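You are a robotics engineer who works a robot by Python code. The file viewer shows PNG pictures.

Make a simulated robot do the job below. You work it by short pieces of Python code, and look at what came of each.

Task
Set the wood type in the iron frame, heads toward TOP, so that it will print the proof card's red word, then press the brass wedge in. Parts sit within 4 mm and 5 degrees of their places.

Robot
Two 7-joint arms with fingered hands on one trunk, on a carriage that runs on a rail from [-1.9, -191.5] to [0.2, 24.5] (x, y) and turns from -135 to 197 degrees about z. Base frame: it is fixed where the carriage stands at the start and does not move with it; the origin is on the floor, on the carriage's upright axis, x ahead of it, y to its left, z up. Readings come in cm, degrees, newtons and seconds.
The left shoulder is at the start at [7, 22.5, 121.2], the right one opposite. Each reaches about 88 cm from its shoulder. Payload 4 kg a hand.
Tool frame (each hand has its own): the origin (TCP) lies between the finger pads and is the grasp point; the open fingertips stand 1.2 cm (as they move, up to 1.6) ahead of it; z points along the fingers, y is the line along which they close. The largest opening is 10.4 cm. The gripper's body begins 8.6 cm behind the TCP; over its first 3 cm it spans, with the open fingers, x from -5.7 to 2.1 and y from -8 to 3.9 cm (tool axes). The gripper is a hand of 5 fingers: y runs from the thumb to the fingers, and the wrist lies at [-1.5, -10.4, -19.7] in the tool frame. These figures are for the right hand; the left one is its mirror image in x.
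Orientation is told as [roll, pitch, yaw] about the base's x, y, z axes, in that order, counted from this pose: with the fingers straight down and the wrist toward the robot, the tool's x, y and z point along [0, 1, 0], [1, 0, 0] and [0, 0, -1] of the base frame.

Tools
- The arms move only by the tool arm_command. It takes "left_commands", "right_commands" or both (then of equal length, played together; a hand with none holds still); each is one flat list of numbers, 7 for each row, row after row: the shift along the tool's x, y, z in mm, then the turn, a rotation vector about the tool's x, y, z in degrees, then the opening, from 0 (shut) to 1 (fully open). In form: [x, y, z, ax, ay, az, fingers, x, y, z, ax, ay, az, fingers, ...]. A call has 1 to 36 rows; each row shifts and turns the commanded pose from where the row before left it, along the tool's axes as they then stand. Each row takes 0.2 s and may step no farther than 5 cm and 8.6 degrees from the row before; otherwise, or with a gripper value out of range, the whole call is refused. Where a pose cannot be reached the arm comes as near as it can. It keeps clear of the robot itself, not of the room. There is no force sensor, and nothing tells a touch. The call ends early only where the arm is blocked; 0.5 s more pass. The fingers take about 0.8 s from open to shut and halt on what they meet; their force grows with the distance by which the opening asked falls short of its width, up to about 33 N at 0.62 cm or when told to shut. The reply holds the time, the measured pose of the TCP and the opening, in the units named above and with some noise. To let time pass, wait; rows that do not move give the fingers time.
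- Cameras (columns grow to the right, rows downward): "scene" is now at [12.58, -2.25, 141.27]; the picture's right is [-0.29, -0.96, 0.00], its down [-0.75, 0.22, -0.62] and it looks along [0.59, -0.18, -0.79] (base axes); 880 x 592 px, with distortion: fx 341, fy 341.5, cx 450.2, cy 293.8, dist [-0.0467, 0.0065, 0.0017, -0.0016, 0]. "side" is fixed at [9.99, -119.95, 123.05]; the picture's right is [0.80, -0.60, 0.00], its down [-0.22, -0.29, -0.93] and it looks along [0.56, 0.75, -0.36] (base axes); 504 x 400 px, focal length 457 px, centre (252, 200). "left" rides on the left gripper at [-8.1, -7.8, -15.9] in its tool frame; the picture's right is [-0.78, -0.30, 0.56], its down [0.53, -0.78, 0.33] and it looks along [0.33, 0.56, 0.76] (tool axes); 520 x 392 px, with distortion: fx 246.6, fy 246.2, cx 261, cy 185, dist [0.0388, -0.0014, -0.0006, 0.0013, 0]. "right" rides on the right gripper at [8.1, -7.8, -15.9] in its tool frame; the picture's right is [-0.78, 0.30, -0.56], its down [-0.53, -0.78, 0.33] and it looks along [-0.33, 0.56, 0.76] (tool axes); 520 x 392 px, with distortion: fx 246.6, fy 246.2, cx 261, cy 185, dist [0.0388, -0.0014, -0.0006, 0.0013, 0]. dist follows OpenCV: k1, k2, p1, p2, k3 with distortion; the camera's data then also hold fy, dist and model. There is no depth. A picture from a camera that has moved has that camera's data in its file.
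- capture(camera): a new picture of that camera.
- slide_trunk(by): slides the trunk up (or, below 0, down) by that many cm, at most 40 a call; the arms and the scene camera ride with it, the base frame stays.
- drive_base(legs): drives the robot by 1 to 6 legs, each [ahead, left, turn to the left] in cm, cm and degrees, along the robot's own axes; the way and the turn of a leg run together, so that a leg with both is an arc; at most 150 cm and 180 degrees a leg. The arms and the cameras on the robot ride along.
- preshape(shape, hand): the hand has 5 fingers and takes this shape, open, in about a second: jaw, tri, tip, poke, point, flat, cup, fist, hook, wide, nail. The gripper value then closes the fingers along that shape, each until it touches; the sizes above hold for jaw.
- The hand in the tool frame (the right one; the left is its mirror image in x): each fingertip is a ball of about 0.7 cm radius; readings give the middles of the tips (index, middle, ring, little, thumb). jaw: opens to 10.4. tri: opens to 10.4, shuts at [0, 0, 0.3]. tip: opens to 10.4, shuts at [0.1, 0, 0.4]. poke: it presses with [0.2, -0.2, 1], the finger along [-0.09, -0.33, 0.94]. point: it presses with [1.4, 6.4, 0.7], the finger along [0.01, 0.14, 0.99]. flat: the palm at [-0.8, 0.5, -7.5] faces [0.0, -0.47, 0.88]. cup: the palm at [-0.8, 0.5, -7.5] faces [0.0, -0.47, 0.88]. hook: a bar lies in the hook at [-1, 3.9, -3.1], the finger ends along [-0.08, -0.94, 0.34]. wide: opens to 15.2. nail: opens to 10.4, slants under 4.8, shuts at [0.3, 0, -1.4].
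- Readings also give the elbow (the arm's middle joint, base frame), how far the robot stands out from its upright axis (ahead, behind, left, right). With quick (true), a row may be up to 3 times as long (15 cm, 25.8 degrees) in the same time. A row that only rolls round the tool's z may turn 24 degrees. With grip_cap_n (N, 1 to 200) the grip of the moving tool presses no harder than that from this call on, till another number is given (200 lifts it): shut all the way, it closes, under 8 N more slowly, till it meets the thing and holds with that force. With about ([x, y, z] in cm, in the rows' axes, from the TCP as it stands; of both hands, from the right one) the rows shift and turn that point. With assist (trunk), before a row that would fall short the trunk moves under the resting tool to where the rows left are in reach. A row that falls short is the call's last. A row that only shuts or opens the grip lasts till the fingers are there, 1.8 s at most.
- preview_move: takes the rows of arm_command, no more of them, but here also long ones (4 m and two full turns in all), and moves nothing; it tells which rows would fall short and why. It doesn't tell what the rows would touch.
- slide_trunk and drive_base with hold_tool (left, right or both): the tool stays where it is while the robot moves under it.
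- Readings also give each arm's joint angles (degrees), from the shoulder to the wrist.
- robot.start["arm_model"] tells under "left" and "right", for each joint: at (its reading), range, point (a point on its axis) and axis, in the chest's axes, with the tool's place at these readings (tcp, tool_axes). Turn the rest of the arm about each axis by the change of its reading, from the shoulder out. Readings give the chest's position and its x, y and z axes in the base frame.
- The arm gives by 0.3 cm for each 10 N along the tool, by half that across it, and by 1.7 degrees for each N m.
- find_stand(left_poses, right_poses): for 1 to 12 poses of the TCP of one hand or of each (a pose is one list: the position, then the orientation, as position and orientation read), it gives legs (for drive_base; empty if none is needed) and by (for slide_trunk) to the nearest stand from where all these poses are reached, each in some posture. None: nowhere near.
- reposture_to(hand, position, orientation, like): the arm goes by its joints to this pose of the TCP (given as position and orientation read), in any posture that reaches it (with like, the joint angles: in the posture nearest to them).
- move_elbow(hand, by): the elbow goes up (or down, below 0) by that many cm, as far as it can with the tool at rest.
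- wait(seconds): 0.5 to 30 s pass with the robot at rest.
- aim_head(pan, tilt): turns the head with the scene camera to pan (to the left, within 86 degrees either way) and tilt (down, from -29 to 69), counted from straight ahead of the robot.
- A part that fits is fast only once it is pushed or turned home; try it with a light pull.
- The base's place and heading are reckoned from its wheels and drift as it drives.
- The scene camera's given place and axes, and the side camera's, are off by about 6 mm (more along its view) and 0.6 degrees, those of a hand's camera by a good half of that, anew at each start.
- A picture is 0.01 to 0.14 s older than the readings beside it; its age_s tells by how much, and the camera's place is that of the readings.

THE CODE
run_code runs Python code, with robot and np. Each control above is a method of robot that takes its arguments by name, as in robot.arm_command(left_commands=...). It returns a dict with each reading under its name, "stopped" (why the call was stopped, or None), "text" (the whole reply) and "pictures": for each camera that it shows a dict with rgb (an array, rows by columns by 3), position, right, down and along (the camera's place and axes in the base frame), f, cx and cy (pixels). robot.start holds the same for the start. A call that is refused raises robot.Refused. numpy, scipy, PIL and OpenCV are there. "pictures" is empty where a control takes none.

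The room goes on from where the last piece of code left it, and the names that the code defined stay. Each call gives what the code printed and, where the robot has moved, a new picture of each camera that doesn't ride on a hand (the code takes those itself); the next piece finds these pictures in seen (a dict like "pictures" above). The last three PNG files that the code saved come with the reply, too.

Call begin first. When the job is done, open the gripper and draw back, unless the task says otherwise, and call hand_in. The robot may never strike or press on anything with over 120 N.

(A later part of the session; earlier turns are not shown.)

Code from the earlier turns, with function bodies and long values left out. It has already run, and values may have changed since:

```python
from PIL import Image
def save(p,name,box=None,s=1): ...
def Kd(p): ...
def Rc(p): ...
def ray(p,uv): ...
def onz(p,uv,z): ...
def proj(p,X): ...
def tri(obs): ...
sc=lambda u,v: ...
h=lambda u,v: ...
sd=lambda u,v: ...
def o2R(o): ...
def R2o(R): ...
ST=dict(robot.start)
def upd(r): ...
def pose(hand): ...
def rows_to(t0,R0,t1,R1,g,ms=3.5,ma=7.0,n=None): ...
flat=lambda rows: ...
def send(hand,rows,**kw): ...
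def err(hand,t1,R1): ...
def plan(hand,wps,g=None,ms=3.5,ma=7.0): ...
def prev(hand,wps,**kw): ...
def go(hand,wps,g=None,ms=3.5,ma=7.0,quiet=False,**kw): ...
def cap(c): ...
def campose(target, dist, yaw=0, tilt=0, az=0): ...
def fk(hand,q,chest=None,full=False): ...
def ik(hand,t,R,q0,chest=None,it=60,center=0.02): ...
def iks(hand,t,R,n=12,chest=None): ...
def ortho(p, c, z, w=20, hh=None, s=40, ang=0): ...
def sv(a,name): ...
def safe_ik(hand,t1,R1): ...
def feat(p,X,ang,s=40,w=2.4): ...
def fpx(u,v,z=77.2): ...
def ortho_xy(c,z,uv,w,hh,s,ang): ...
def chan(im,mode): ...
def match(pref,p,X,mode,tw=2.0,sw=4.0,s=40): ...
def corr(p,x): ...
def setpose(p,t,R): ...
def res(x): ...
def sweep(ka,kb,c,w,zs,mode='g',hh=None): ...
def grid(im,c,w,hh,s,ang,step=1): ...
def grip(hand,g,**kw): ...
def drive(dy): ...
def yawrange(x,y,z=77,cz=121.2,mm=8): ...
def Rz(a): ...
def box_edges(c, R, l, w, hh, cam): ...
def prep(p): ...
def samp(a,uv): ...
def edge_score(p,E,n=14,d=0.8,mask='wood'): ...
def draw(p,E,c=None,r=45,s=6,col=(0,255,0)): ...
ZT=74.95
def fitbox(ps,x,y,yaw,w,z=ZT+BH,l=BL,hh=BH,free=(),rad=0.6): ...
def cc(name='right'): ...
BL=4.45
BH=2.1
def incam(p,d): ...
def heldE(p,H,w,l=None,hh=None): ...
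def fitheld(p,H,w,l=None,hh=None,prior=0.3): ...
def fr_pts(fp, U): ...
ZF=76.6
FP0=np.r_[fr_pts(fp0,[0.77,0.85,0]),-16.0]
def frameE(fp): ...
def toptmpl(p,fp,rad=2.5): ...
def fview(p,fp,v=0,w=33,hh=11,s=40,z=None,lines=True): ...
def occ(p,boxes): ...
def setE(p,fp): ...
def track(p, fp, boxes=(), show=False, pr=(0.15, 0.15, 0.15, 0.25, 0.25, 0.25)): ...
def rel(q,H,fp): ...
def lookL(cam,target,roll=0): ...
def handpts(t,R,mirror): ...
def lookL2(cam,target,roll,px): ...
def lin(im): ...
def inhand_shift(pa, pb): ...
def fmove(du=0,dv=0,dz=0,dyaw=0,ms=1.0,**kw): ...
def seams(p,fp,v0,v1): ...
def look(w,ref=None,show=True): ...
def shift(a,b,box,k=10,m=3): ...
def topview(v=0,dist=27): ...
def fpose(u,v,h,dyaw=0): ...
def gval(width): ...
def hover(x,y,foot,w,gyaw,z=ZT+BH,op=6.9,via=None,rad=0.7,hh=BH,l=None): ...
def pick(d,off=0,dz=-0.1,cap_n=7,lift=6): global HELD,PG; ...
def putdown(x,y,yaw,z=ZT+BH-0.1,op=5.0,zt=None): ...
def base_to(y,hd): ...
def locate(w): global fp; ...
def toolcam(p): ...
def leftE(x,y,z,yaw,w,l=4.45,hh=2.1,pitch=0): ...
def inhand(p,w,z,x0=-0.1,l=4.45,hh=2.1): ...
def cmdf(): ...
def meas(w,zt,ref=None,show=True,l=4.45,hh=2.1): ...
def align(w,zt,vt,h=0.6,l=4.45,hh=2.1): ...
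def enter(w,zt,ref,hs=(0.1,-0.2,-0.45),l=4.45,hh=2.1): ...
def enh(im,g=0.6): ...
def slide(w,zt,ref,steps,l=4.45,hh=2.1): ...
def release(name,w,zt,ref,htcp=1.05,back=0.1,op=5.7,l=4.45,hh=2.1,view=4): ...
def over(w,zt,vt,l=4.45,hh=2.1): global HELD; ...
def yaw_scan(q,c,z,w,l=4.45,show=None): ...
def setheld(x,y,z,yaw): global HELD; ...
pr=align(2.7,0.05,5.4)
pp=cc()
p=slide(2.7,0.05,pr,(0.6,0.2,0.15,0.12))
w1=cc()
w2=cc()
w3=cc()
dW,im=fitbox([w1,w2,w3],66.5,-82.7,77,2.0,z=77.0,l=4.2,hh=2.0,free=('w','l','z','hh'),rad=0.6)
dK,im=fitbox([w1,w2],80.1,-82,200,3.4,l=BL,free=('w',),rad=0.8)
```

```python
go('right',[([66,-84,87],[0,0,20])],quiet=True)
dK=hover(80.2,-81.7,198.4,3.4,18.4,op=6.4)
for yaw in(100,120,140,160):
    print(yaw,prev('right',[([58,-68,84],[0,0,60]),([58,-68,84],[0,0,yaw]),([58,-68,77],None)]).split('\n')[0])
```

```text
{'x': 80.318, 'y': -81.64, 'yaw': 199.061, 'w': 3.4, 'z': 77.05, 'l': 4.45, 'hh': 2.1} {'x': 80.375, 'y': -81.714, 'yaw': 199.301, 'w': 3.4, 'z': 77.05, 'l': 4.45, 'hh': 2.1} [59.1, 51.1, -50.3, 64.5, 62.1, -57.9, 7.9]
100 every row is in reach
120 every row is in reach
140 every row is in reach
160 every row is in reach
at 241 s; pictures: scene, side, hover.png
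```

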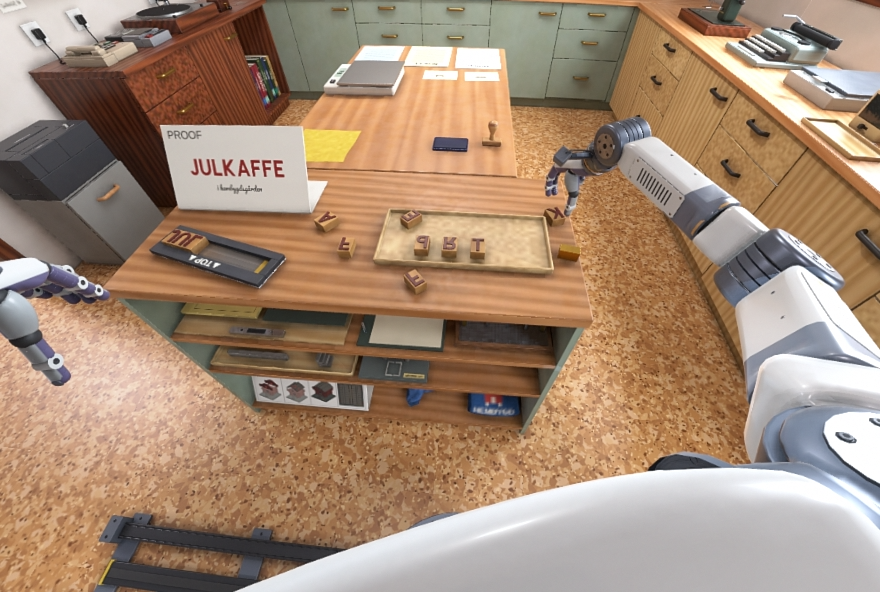

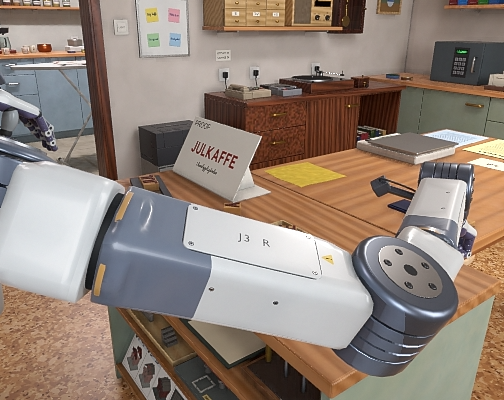

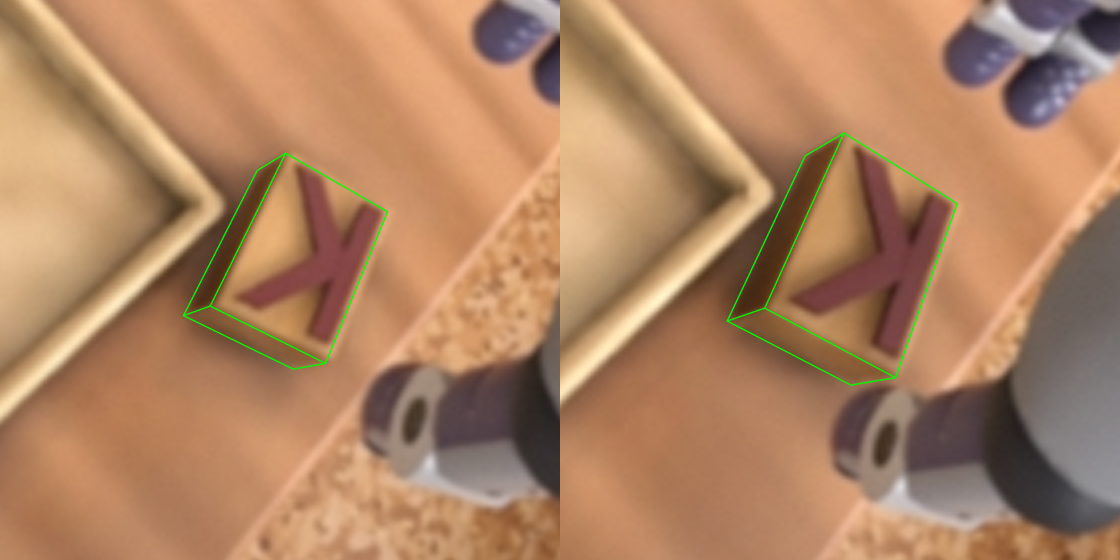

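```python
gy=pick(dK,off=-180,dz=-0.25,lift=10)
go('right',[([58,-72,88],[0,0,40])],ms=2.5,ma=6,quiet=True)
base_to(-4,0)
print(inhand_shift(PG,cc()),ST['right_opening'])
go('right',[([57,-27,85],[0,0,40])],ms=2.5,ma=6,quiet=True)
p=putdown(57,-27,135,z=ZT+BH-0.25,op=6.4)
dK2,im=fitbox(p,57,-27,-45,3.4,l=BL);print(dK2);sv(im[0],'a.png')
```

```text
grip 4.07 [[0.92, 2.65, 0.34], [-0.81, 2.64, 0.32], [0.04, -3.0, 0.28]] {'x': 80.109, 'y': -81.609, 'yaw': 198.849, 'w': 3.4, 'z': 77.05, 'l': 4.45, 'hh': 2.1}
incam [-0.3   3.21 18.76] shift [0.2, 0.7, 0.99, -0.1, 0.7, 0.99] 4.01
base [-0.08, -3.39, 0.2] R [51.95, -31.61, 88.2] [-0.1, -0.1, 19.9] L [44.73, 31.72, 96.13]
[-0.6, 0.1, 0.97, -1.8, 0.4, 0.96] 3.84
{'x': 57.068, 'y': -27.525, 'yaw': -46.437, 'w': 3.4, 'z': 77.05, 'l': 4.45, 'hh': 2.1}
at 265 s; pictures: scene, side, pick.png, a.png
```

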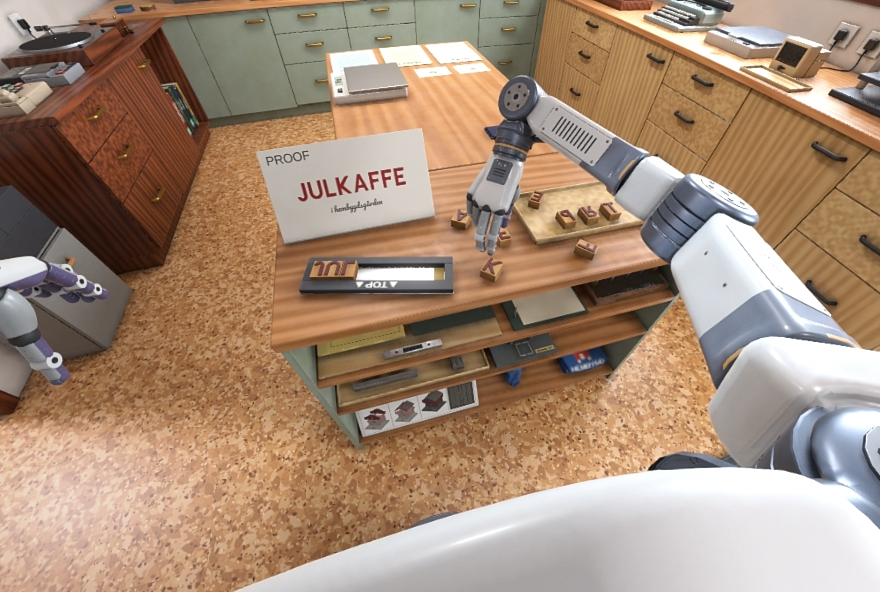

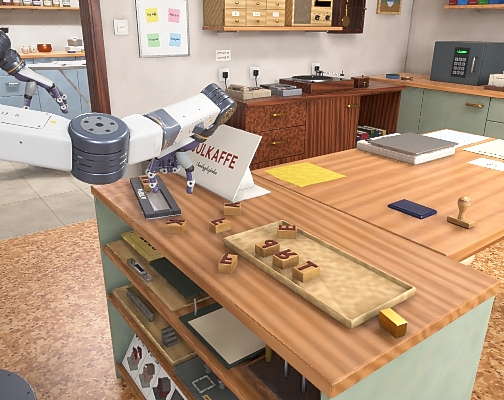

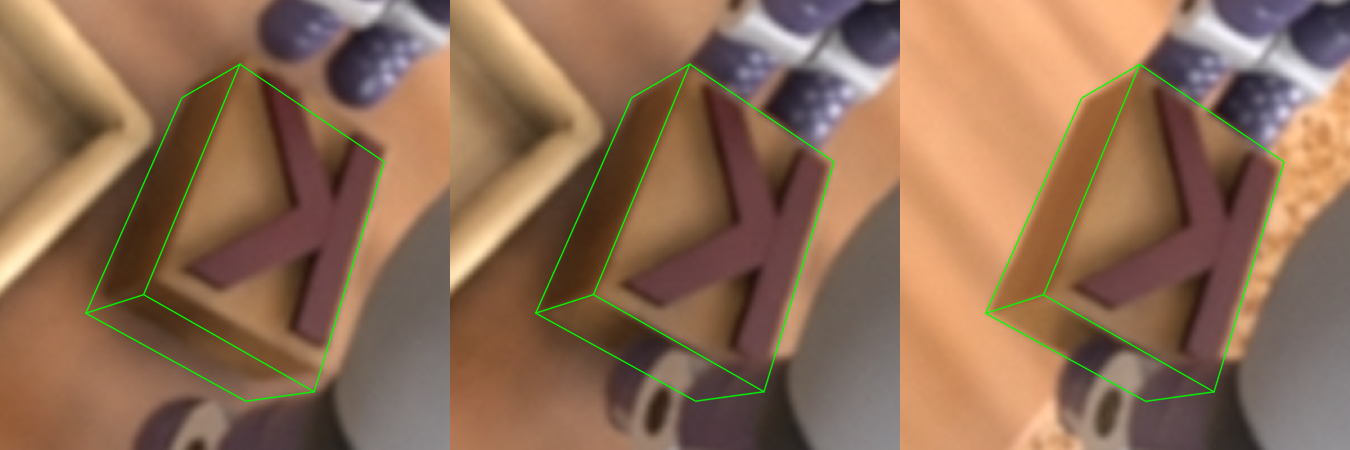

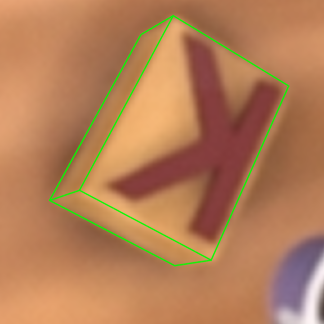

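```python
dK=hover(57.1,-27.3,-46,3.4,-46,op=6.4)
gy=pick(dK,dz=-0.05,lift=8)
p,f0=locate(3.4)
fp=np.r_[(f0[:2]+FP0[:2])/2,ZF,-16.0]
v,yc=over(3.4,0.05,3.1)
def gridview(p,z):
    im=enh(ortho(toolcam(p),[0,0],z,6,7,70,0)).copy()
    for x in range(0,420,35): im[::6,x]=(0,255,0)
    for y in range(0,490,35): im[y,::6]=(0,255,0)
    return im
p=cc();print(yaw_scan(toolcam(p),v[:2],0.05,3.4));sv(np.hstack([gridview(p,0.05)[:480],np.array(Image.open('inhand.png'))]),'inhand.png')
```

```text
{'x': 57.115, 'y': -27.481, 'yaw': -45.973, 'w': 3.4, 'z': 77.05, 'l': 4.45, 'hh': 2.1} {'x': 57.234, 'y': -27.414, 'yaw': -45.42, 'w': 3.4, 'z': 77.05, 'l': 4.45, 'hh': 2.1} [63.7, 43.0, -71.2, 106.3, 35.2, -103.4, 99.2]
grip 4.18 [[0.8, 2.41, 0.34], [-0.9, 2.49, 0.42], [0.01, -3.27, 0.26]] {'x': 56.938, 'y': -27.184, 'yaw': -46.679, 'w': 3.4, 'z': 77.05, 'l': 4.45, 'hh': 2.1}
incam [-0.5   3.4  18.65] shift [0.1, -1.1, 0.98, 0.1, -2.0, 0.99] 3.82
label [ 62.71  -4.34  76.6  -16.  ] 0.9871425032615662
in hand [-0.13  0.27  0.05 -1.11] finger centre -0.33 grasp shift [0.1, -1.5, 0.95, 0.3, -0.9, 0.94]
-1.75
at 282 s; pictures: scene, side, hover.png, pick.png, inhand.png
```

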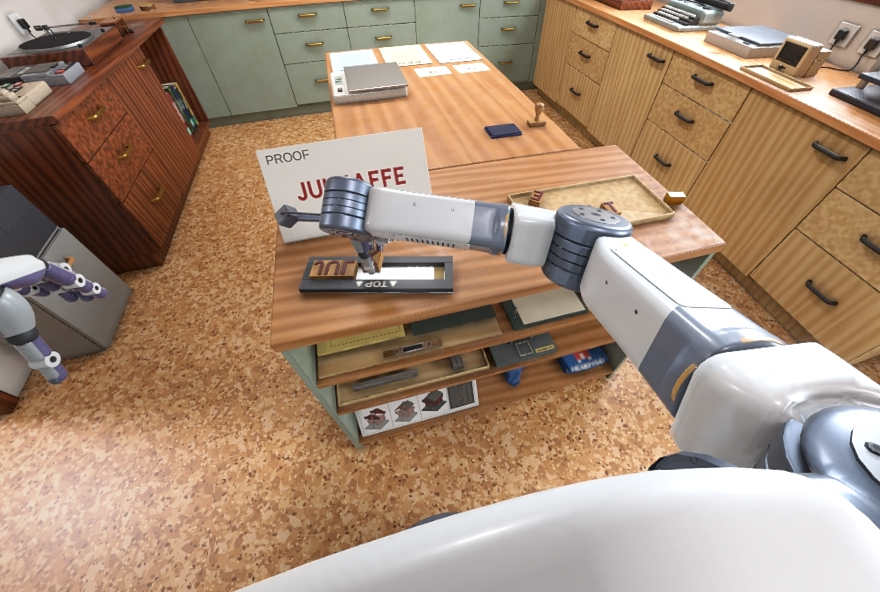

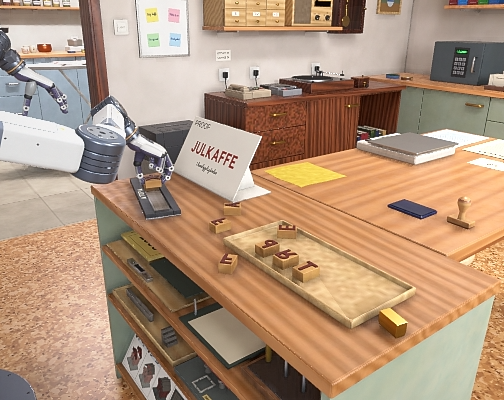

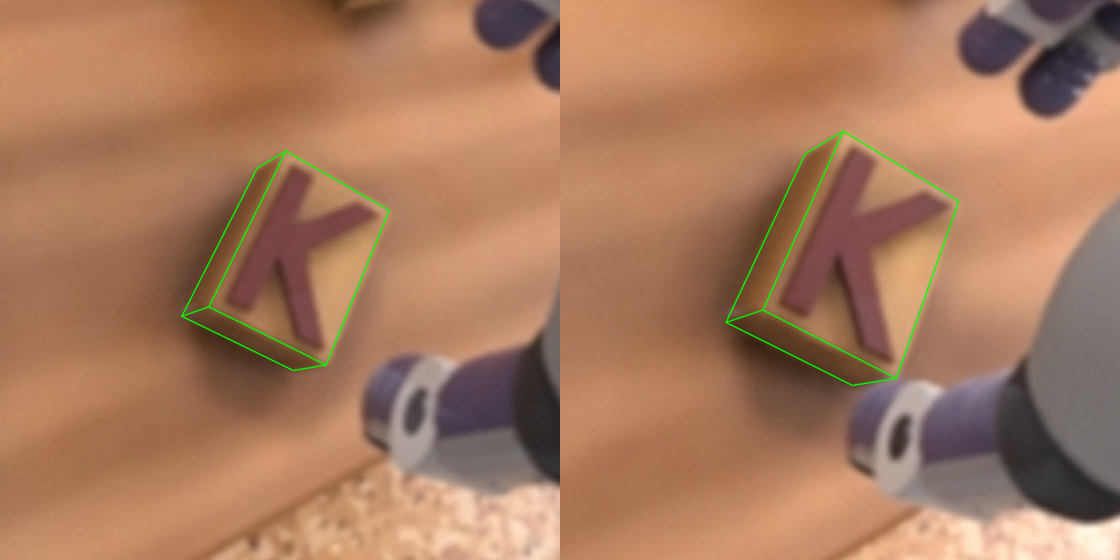

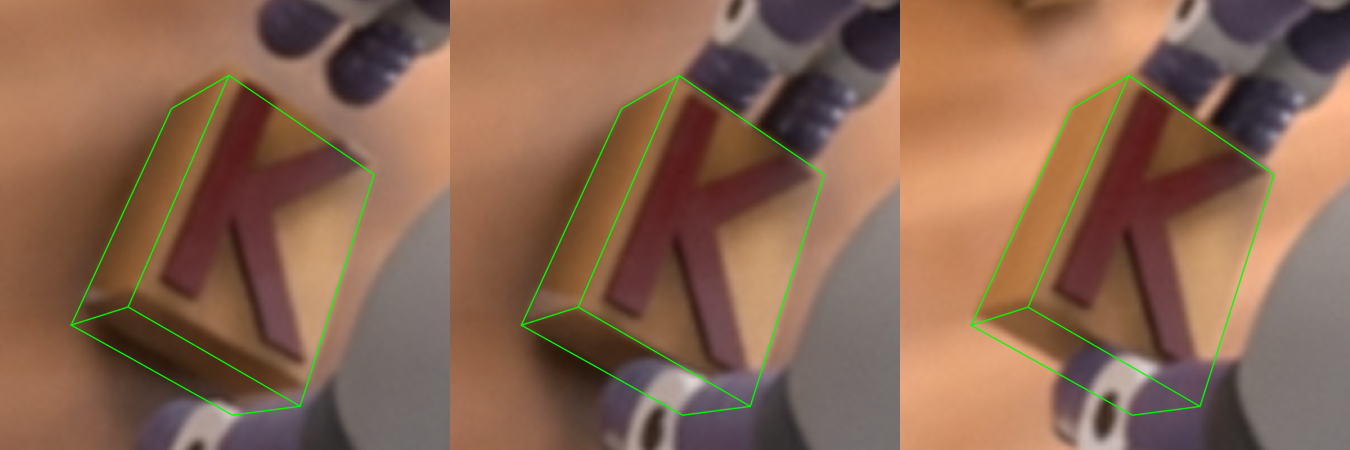

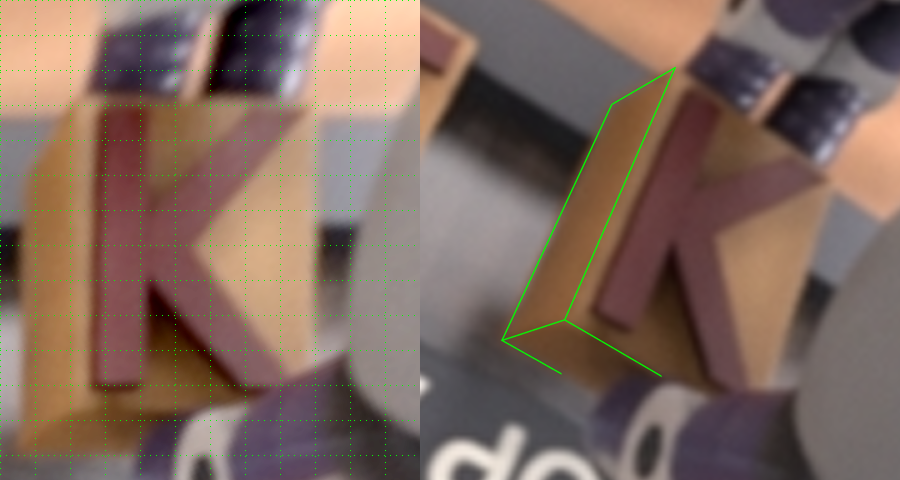

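```python
UT=-0.05
def align(w,zt,vt,h=0.6,l=4.45,hh=2.1):
    c=cmdf();fmove(dv=vt-c[1],dz=(h+hh-zt)-c[2],ms=1.5,quiet=True)
    for i in range(5):
        p,us,vs,yw=meas(w,zt,l=l,hh=hh)
        if abs(us-UT)<0.045 and abs(vs-vt)<0.15 and abs(yw)<0.6: break
        fmove(du=UT-us,dv=(vt-vs) if abs(vs-vt)>0.1 else 0,dyaw=-yw if abs(yw)>0.4 else 0,quiet=True)
    return p
setheld(-0.14,0.27,0.05,-1.5)
pr=align(3.4,0.05,2.3)
p,vs=enter(3.4,0.05,pr,hs=(0.1,-0.2,-0.55))
```

```text
cmd [-0.    2.3   2.65] hc 0.60 u* -0.39 v* 2.65 yaw -1.7 trk [-0.19  2.46  0.18] raw [-0.21  2.54  0.33] 
cmd [0.34 1.95 2.65] hc 0.60 u* -0.06 v* 2.31 yaw -0.0 trk [0.14 2.12 0.17] raw [0.05 2.16 0.34] 
cmd [0.34 1.95 2.15] hc 0.10 u* 0.08 v* 2.19 yaw -0.1 trk [ 0.24  2.03 -0.25] raw [0.08 1.99 0.01] [0.2, 0.0, 0.99, -0.2, 0.5, 0.99]
cmd [0.34 1.95 1.85] hc -0.20 u* -0.01 v* 2.19 yaw 0.1 trk [ 0.11  2.08 -0.45] raw [ 0.05  2.12 -0.35] [-0.2, 0.0, 0.99, -0.8, 0.0, 0.99]
cmd [0.34 1.95 1.5 ] hc -0.55 u* -0.02 v* 2.21 yaw -0.1 trk [ 0.1   2.09 -0.82] raw [ 0.15  2.16 -0.85] [-0.5, 0.4, 0.98, -0.7, 0.6, 0.99]
at 286 s; pictures: scene, side, enter.png
```

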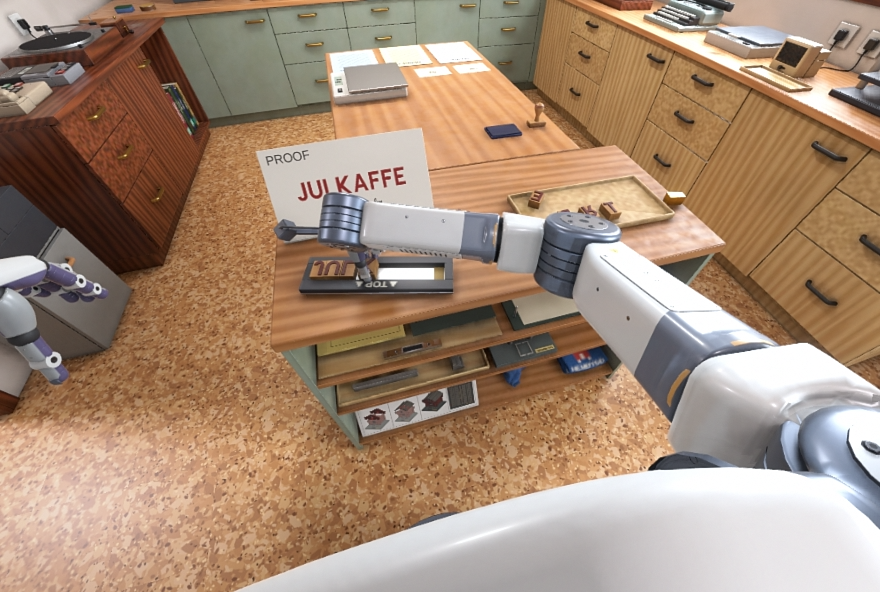

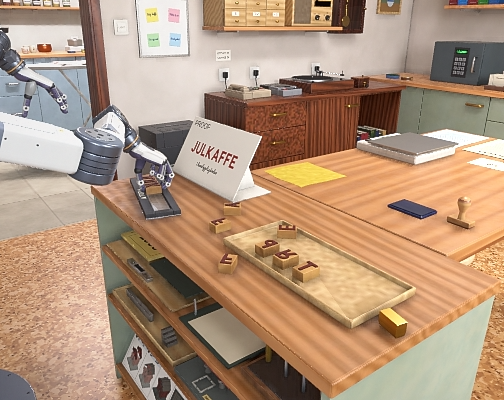

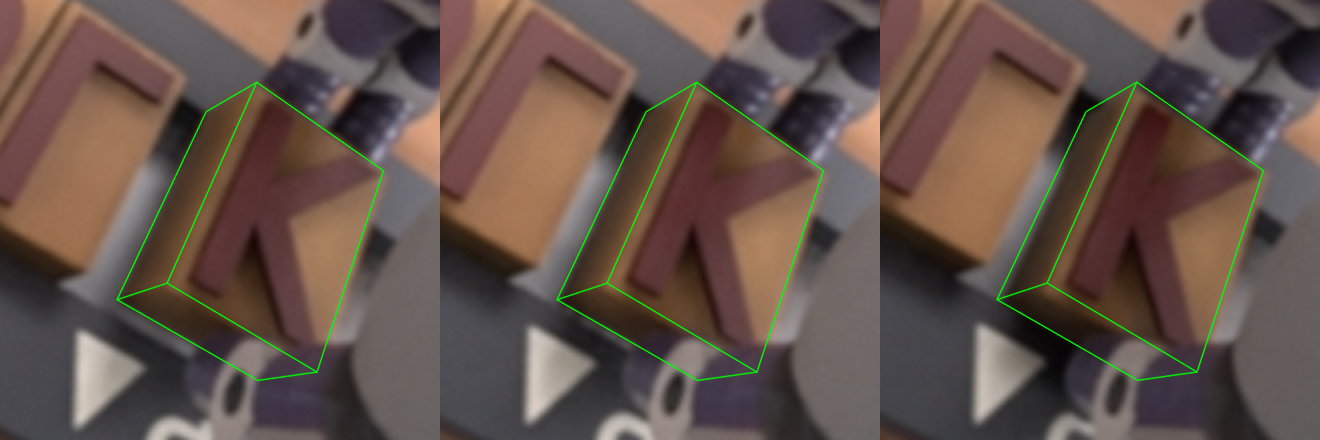

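```python
fmove(du=-0.1,quiet=True)
p=slide(3.4,0.05,pr,(0.7,0.2,0.15,0.12))
```

```text
cmd [0.24 2.65 1.5 ] hc -0.55 u* -0.11 v* 2.81 yaw 0.0 trk [ 0.01  2.69 -0.81] raw [-0.02  2.66 -0.64] [-0.1, 0.0, 0.98, 0.0, 0.1, 0.99]
  dv 0.7 nb shift (3.1999999999999993, 2.1999999999999993, 0.79)
cmd [0.24 2.85 1.5 ] hc -0.55 u* -0.08 v* 3.00 yaw 0.1 trk [ 0.04  2.88 -0.81] raw [ 0.06  2.98 -0.58] [-0.2, 0.0, 0.98, 0.0, 0.1, 0.99]
  dv 0.2 nb shift (2.3000000000000007, 1.5, 0.99)
cmd [0.24 3.   1.5 ] hc -0.55 u* -0.09 v* 3.19 yaw 0.0 trk [ 0.04  3.07 -0.83] raw [-0.06  3.12 -0.63] [-0.1, 0.2, 0.98, -0.4, 0.1, 0.99]
  dv 0.15 nb shift (1.4000000000000004, 1.0999999999999996, 0.94)
cmd [0.24 3.12 1.5 ] hc -0.55 u* -0.08 v* 3.22 yaw -0.0 trk [ 0.04  3.1  -0.81] raw [-0.06  3.12 -0.69] [0.3, 0.4, 0.98, -0.1, 0.5, 0.99]
  dv 0.12 nb shift (0.40000000000000036, 0.3000000000000007, 0.99)
at 289 s; pictures: scene, side, slide.png
```

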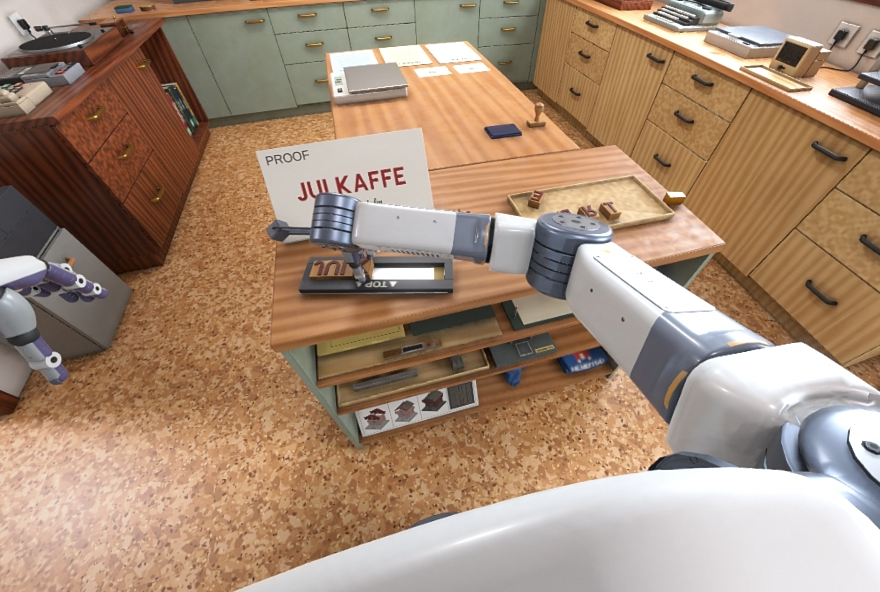

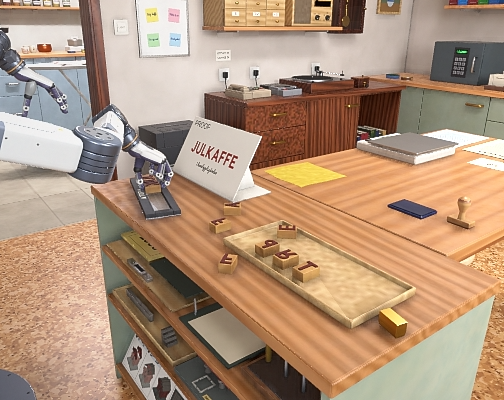

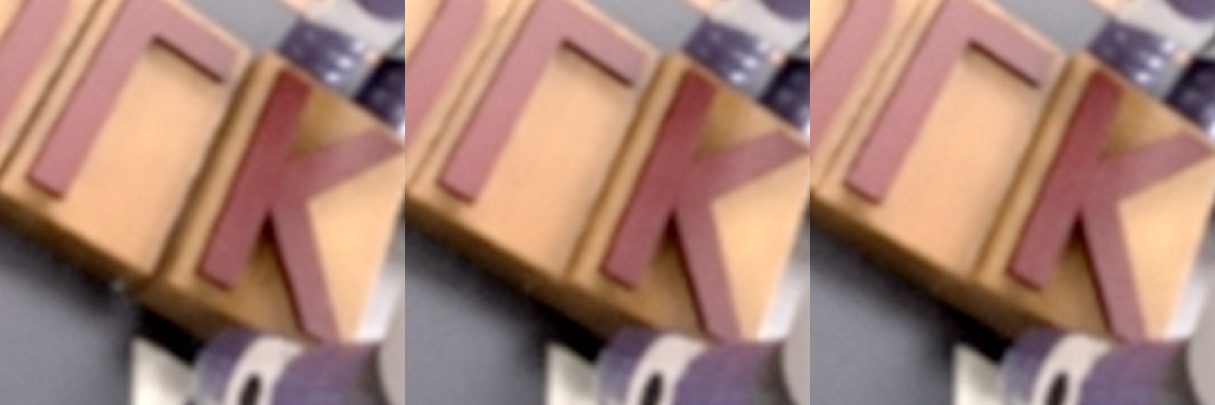

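```python
q=release('K',3.4,0.05,pr,htcp=1.2,back=0.12,view=0)
go('right',[([62,-22,88],[0,0,-25])],quiet=True)
dA=hover(74.7,-26.1,-36,3.75,-36,op=6.4)
```

```text
cmd [0.24 3.   1.2 ] hc -0.85 u* 0.04 v* 3.09 yaw 0.0 trk [ 0.03  3.1  -0.83] raw [-0.08  3.07 -0.7 ] [0.3, 0.3, 0.98, -0.1, 0.3, 0.99]
{'x': 74.931, 'y': -26.038, 'yaw': -36.496, 'w': 3.75, 'z': 77.05, 'l': 4.45, 'hh': 2.1} {'x': 74.81, 'y': -26.107, 'yaw': -36.307, 'w': 3.75, 'z': 77.05, 'l': 4.45, 'hh': 2.1} [71.1, 22.3, -68.2, 59.4, 32.7, -80.4, 71.6]
at 300 s; pictures: scene, side, rel.png, top.png, hover.png
```

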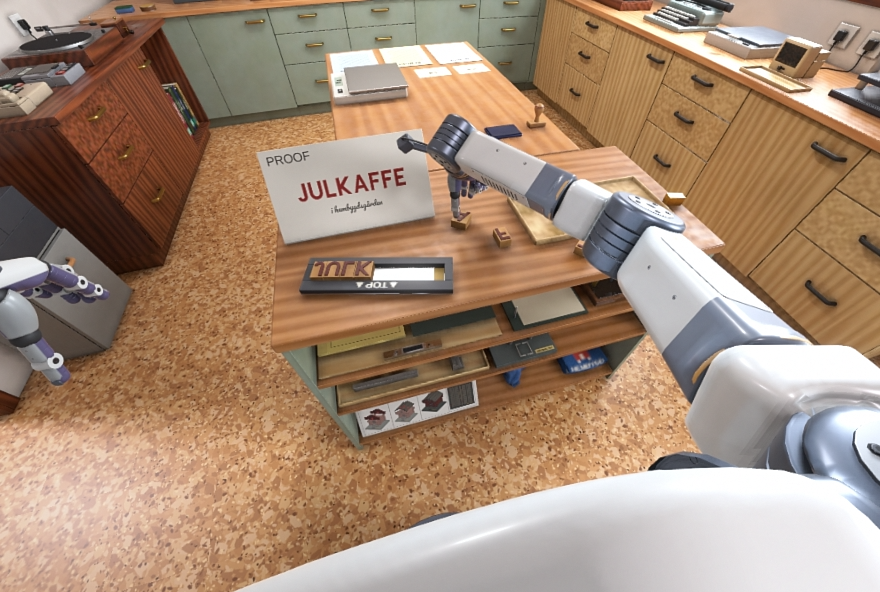

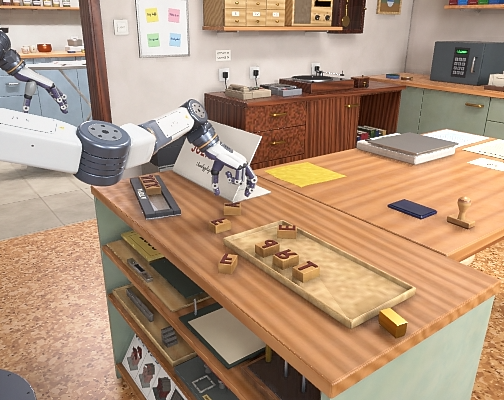

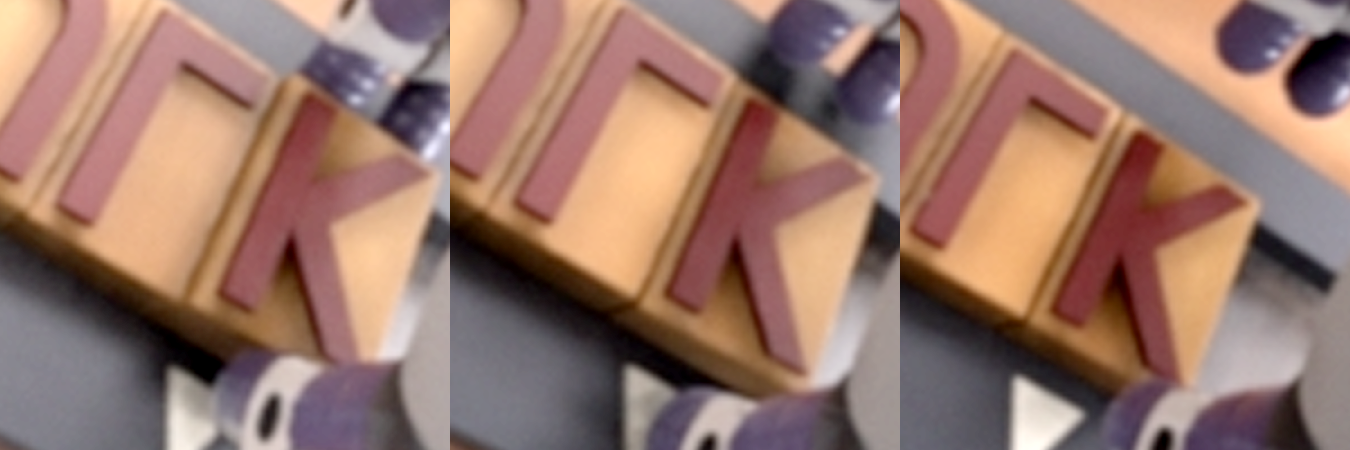

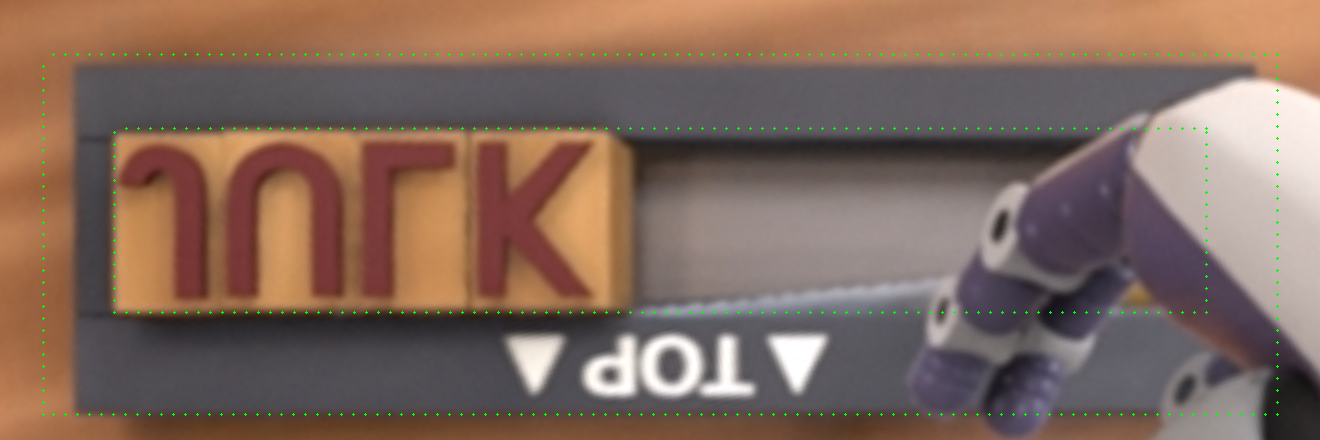

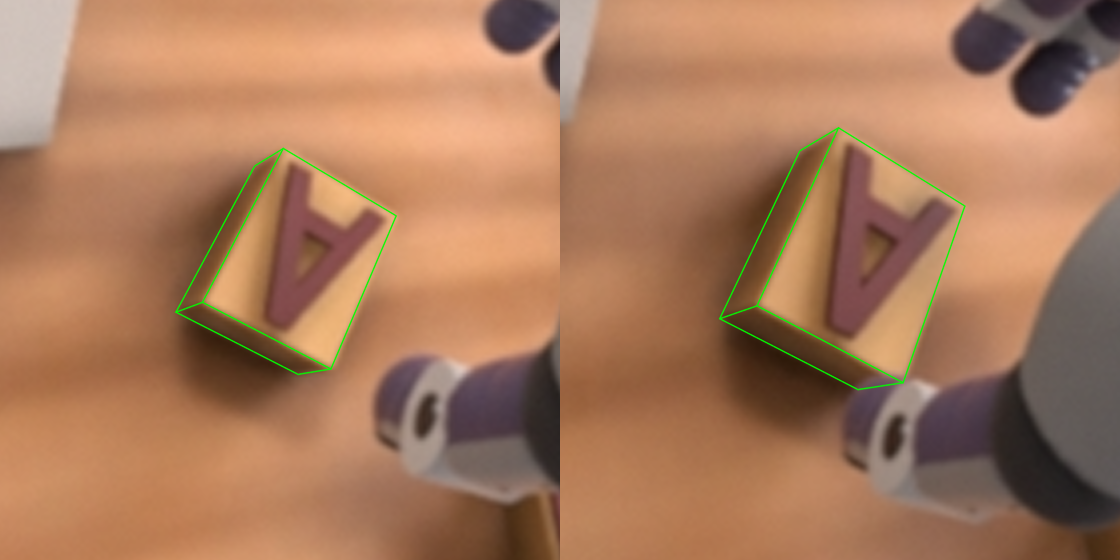

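```python
SET=[('J',12.3,2.7),('U',9.25,3.4),('L',6.17,2.75),('K',3.04,3.52)]
def overview(w,zt,vt,l=4.45,hh=2.1):
    v,yc=over(w,zt,vt,l,hh);p=cc();ys=yaw_scan(toolcam(p),v[:2],zt,w);print('yaw scan',ys)
    sv(np.hstack([gridview(p,zt)[:480],np.array(Image.open('inhand.png'))]),'inhand.png');return v,yc,ys
gy=pick(dA,dz=-0.05,lift=8)
go('right',[([63,-22,85],[0,0,-20])],ms=2.5,quiet=True)
v,yc,ys=overview(3.75,0.05,-0.6)
```

```text
grip 3.98 [[0.96, 2.58, 0.39], [-0.84, 2.76, 0.46], [-0.06, -2.94, 0.26]] {'x': 74.962, 'y': -26.337, 'yaw': -36.707, 'w': 3.75, 'z': 77.05, 'l': 4.45, 'hh': 2.1}
incam [-0.26  3.34 19.08] shift [-0.2, 0.1, 0.99, 0.1, 0.1, 1.0] 3.98
in hand [0.02 0.06 0.05 0.38] finger centre -0.14 grasp shift [-0.4, 1.0, 0.94, -0.1, 0.0, 0.99]
yaw scan 5.0
at 310 s; pictures: scene, side, pick.png, inhand.png
```

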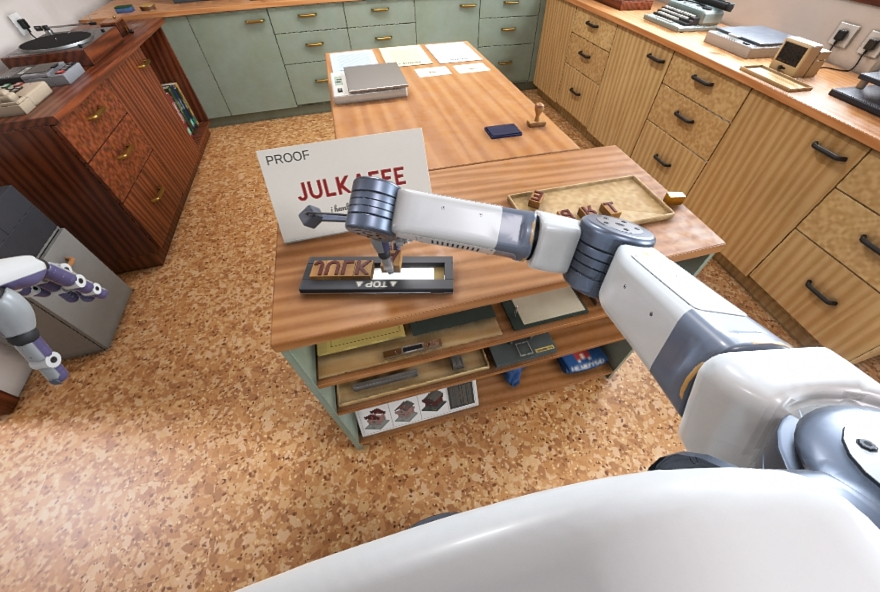

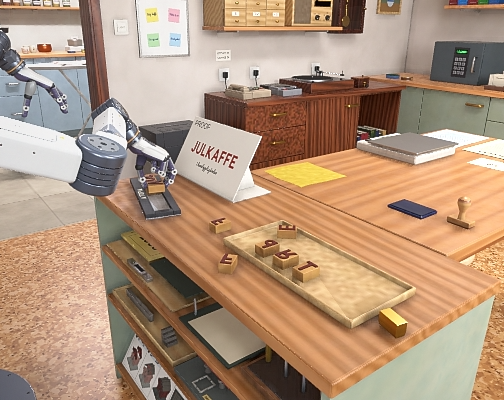

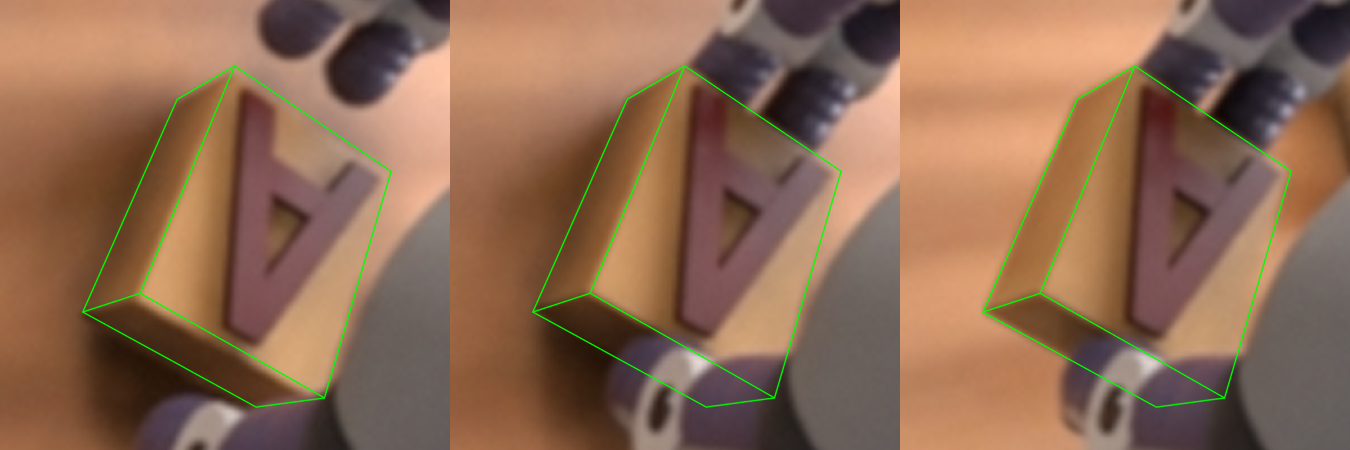

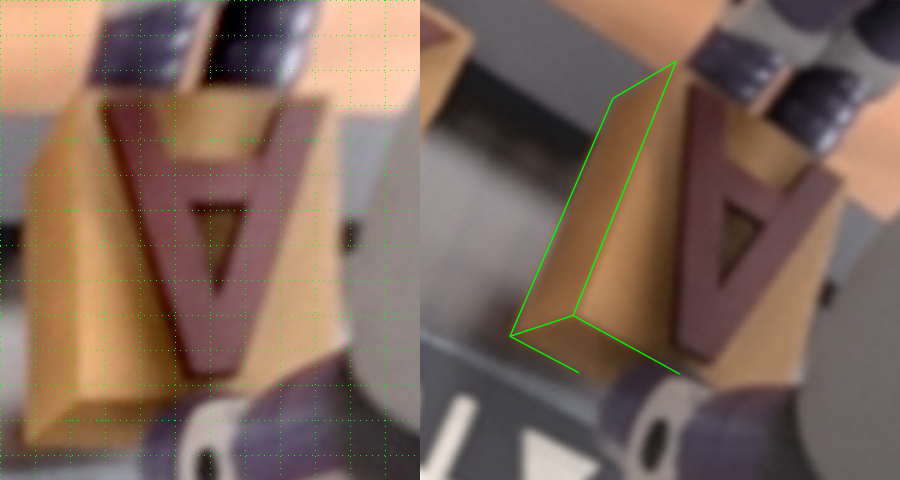

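```python
setheld(0.02,0.06,0.05,0.1)
UT=-0.07
pr=align(3.75,0.05,-1.4)
p,vs=enter(3.75,0.05,pr,hs=(0.1,-0.2,-0.55))
```

```text
cmd [-0.   -1.4   2.65] hc 0.60 u* -0.16 v* -1.37 yaw -0.2 trk [-0.01 -1.51  0.29] raw [-0.   -1.47  0.33] 
cmd [ 0.09 -1.4   2.65] hc 0.60 u* -0.08 v* -1.27 yaw -0.2 trk [ 0.08 -1.42  0.26] raw [ 0.09 -1.39  0.35] 
cmd [ 0.09 -1.4   2.15] hc 0.10 u* -0.07 v* -1.40 yaw -0.2 trk [ 0.05 -1.52 -0.15] raw [ 0.11 -1.52  0.04] [0.1, 0.1, 1.0, 0.0, 0.4, 0.99]
cmd [ 0.09 -1.4   1.85] hc -0.20 u* -0.12 v* -1.40 yaw -0.2 trk [ 0.02 -1.53 -0.5 ] raw [ 0.06 -1.49 -0.32] [0.0, 0.3, 0.99, 0.0, 0.2, 1.0]
cmd [ 0.09 -1.4   1.5 ] hc -0.55 u* -0.03 v* -1.38 yaw -0.2 trk [ 0.08 -1.48 -0.78] raw [ 0.   -1.45 -0.7 ] [-0.1, 0.8, 0.99, -0.1, 1.0, 1.0]
at 314 s; pictures: scene, side, enter.png
```

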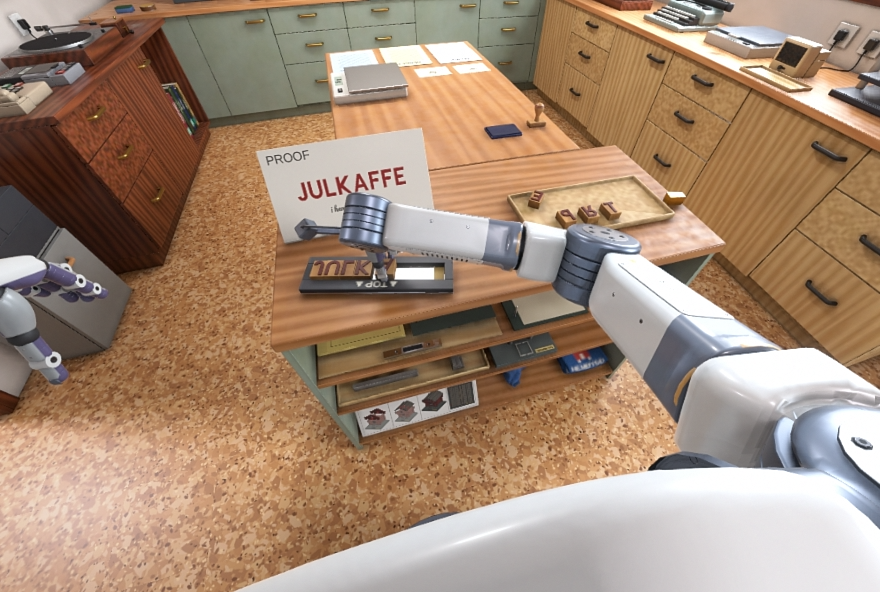

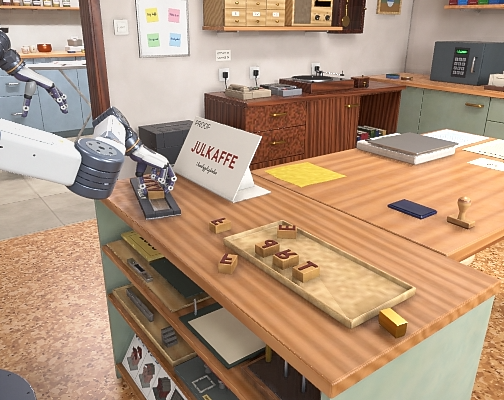

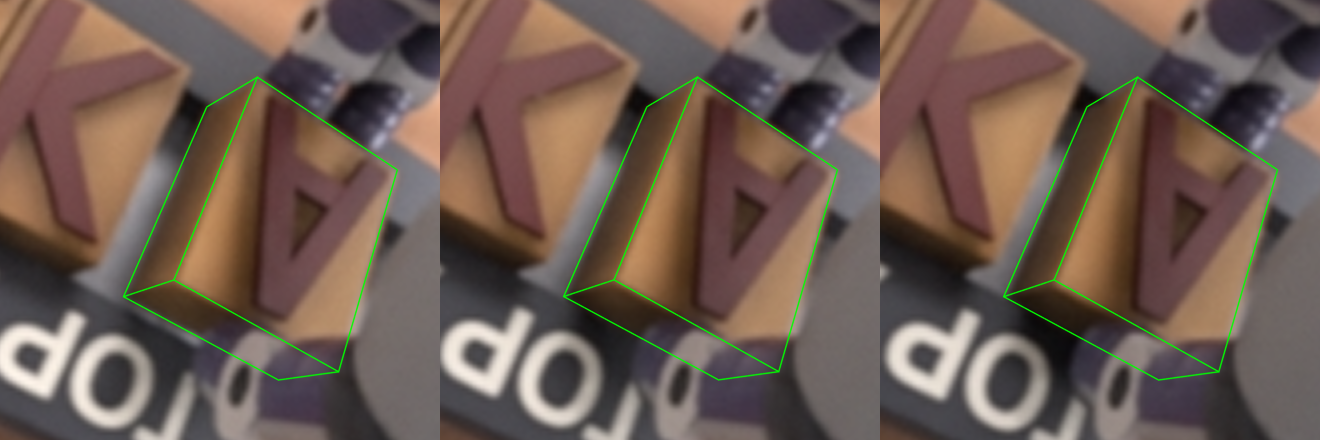

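```python
fmove(du=-0.1,quiet=True)
p=slide(3.75,0.05,pr,(0.6,0.2,0.15,0.12))
```

```text
cmd [-0.01 -0.8   1.5 ] hc -0.55 u* -0.11 v* -0.68 yaw -0.2 trk [ 0.01 -0.79 -0.81] raw [-0.04 -0.83 -0.73] [0.0, 0.5, 0.99, -0.1, 1.1, 0.99]
  dv 0.6 nb shift (7.399999999999999, 3.5, 0.89)
cmd [-0.01 -0.6   1.5 ] hc -0.55 u* -0.12 v* -0.58 yaw -0.2 trk [-0.   -0.69 -0.8 ] raw [ 0.11 -0.66 -0.63] [0.0, 0.6, 0.99, -0.1, 1.1, 0.99]
  dv 0.2 nb shift (1.4000000000000004, 0.5999999999999996, 0.99)
cmd [-0.01 -0.45  1.5 ] hc -0.55 u* -0.12 v* -0.38 yaw -0.2 trk [-0.01 -0.49 -0.8 ] raw [-0.09 -0.52 -0.62] [-0.1, 0.5, 0.99, -0.1, 1.1, 0.99]
  dv 0.15 nb shift (2.0, 1.3000000000000007, 0.99)
cmd [-0.01 -0.33  1.5 ] hc -0.55 u* -0.11 v* -0.34 yaw -0.3 trk [ 0.02 -0.46 -0.81] raw [-0.08 -0.48 -0.62] [0.1, 0.7, 0.99, 0.1, 1.3, 0.99]
  dv 0.12 nb shift (0.09999999999999964, 0.3000000000000007, 1.0)
at 317 s; pictures: scene, side, slide.png
```

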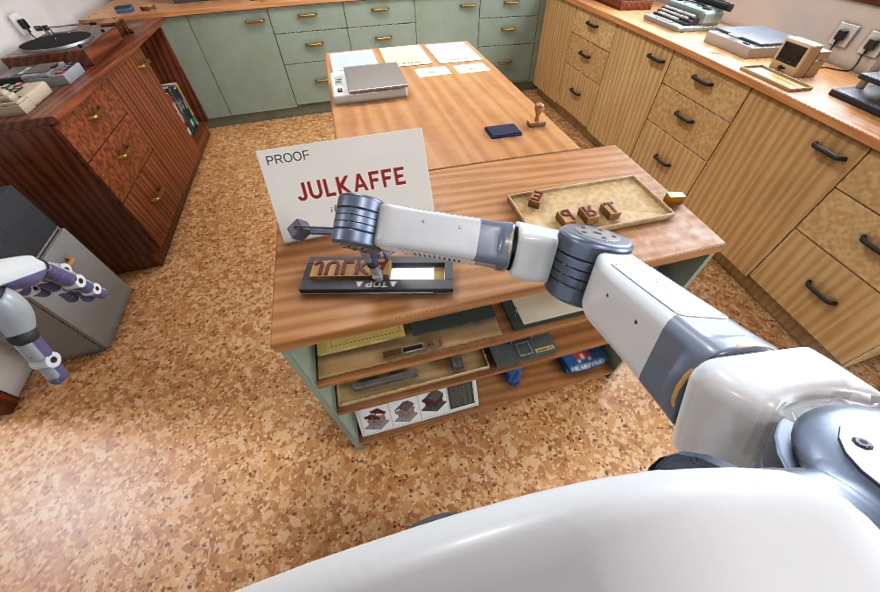

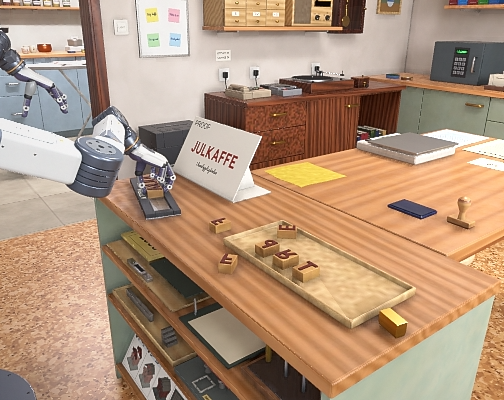

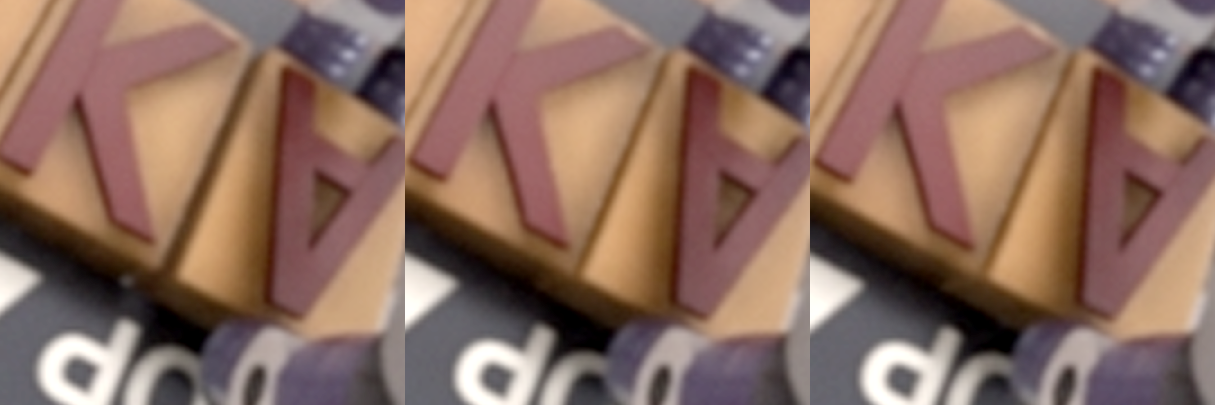

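```python
q=release('A',3.75,0.05,pr,htcp=1.2,back=0.12,view=-2)
go('right',[([62,-30,88],[0,0,-10])],quiet=True)
dF=hover(66.2,-33.2,0,2.8,0,op=6.4)
```

```text
cmd [-0.01 -0.45  1.2 ] hc -0.85 u* -0.03 v* -0.48 yaw -0.2 trk [-0.04 -0.48 -0.83] raw [-0.11 -0.46 -0.73] [0.2, 0.1, 0.99, 0.2, 0.6, 0.99]
{'x': 66.17, 'y': -33.401, 'yaw': 0.091, 'w': 2.8, 'z': 77.05, 'l': 4.45, 'hh': 2.1} {'x': 66.274, 'y': -33.272, 'yaw': 0.237, 'w': 2.8, 'z': 77.05, 'l': 4.45, 'hh': 2.1} [57.4, 48.2, -56.3, 87.7, 48.0, -65.6, 34.9]
at 327 s; pictures: scene, side, rel.png, top.png, hover.png
```

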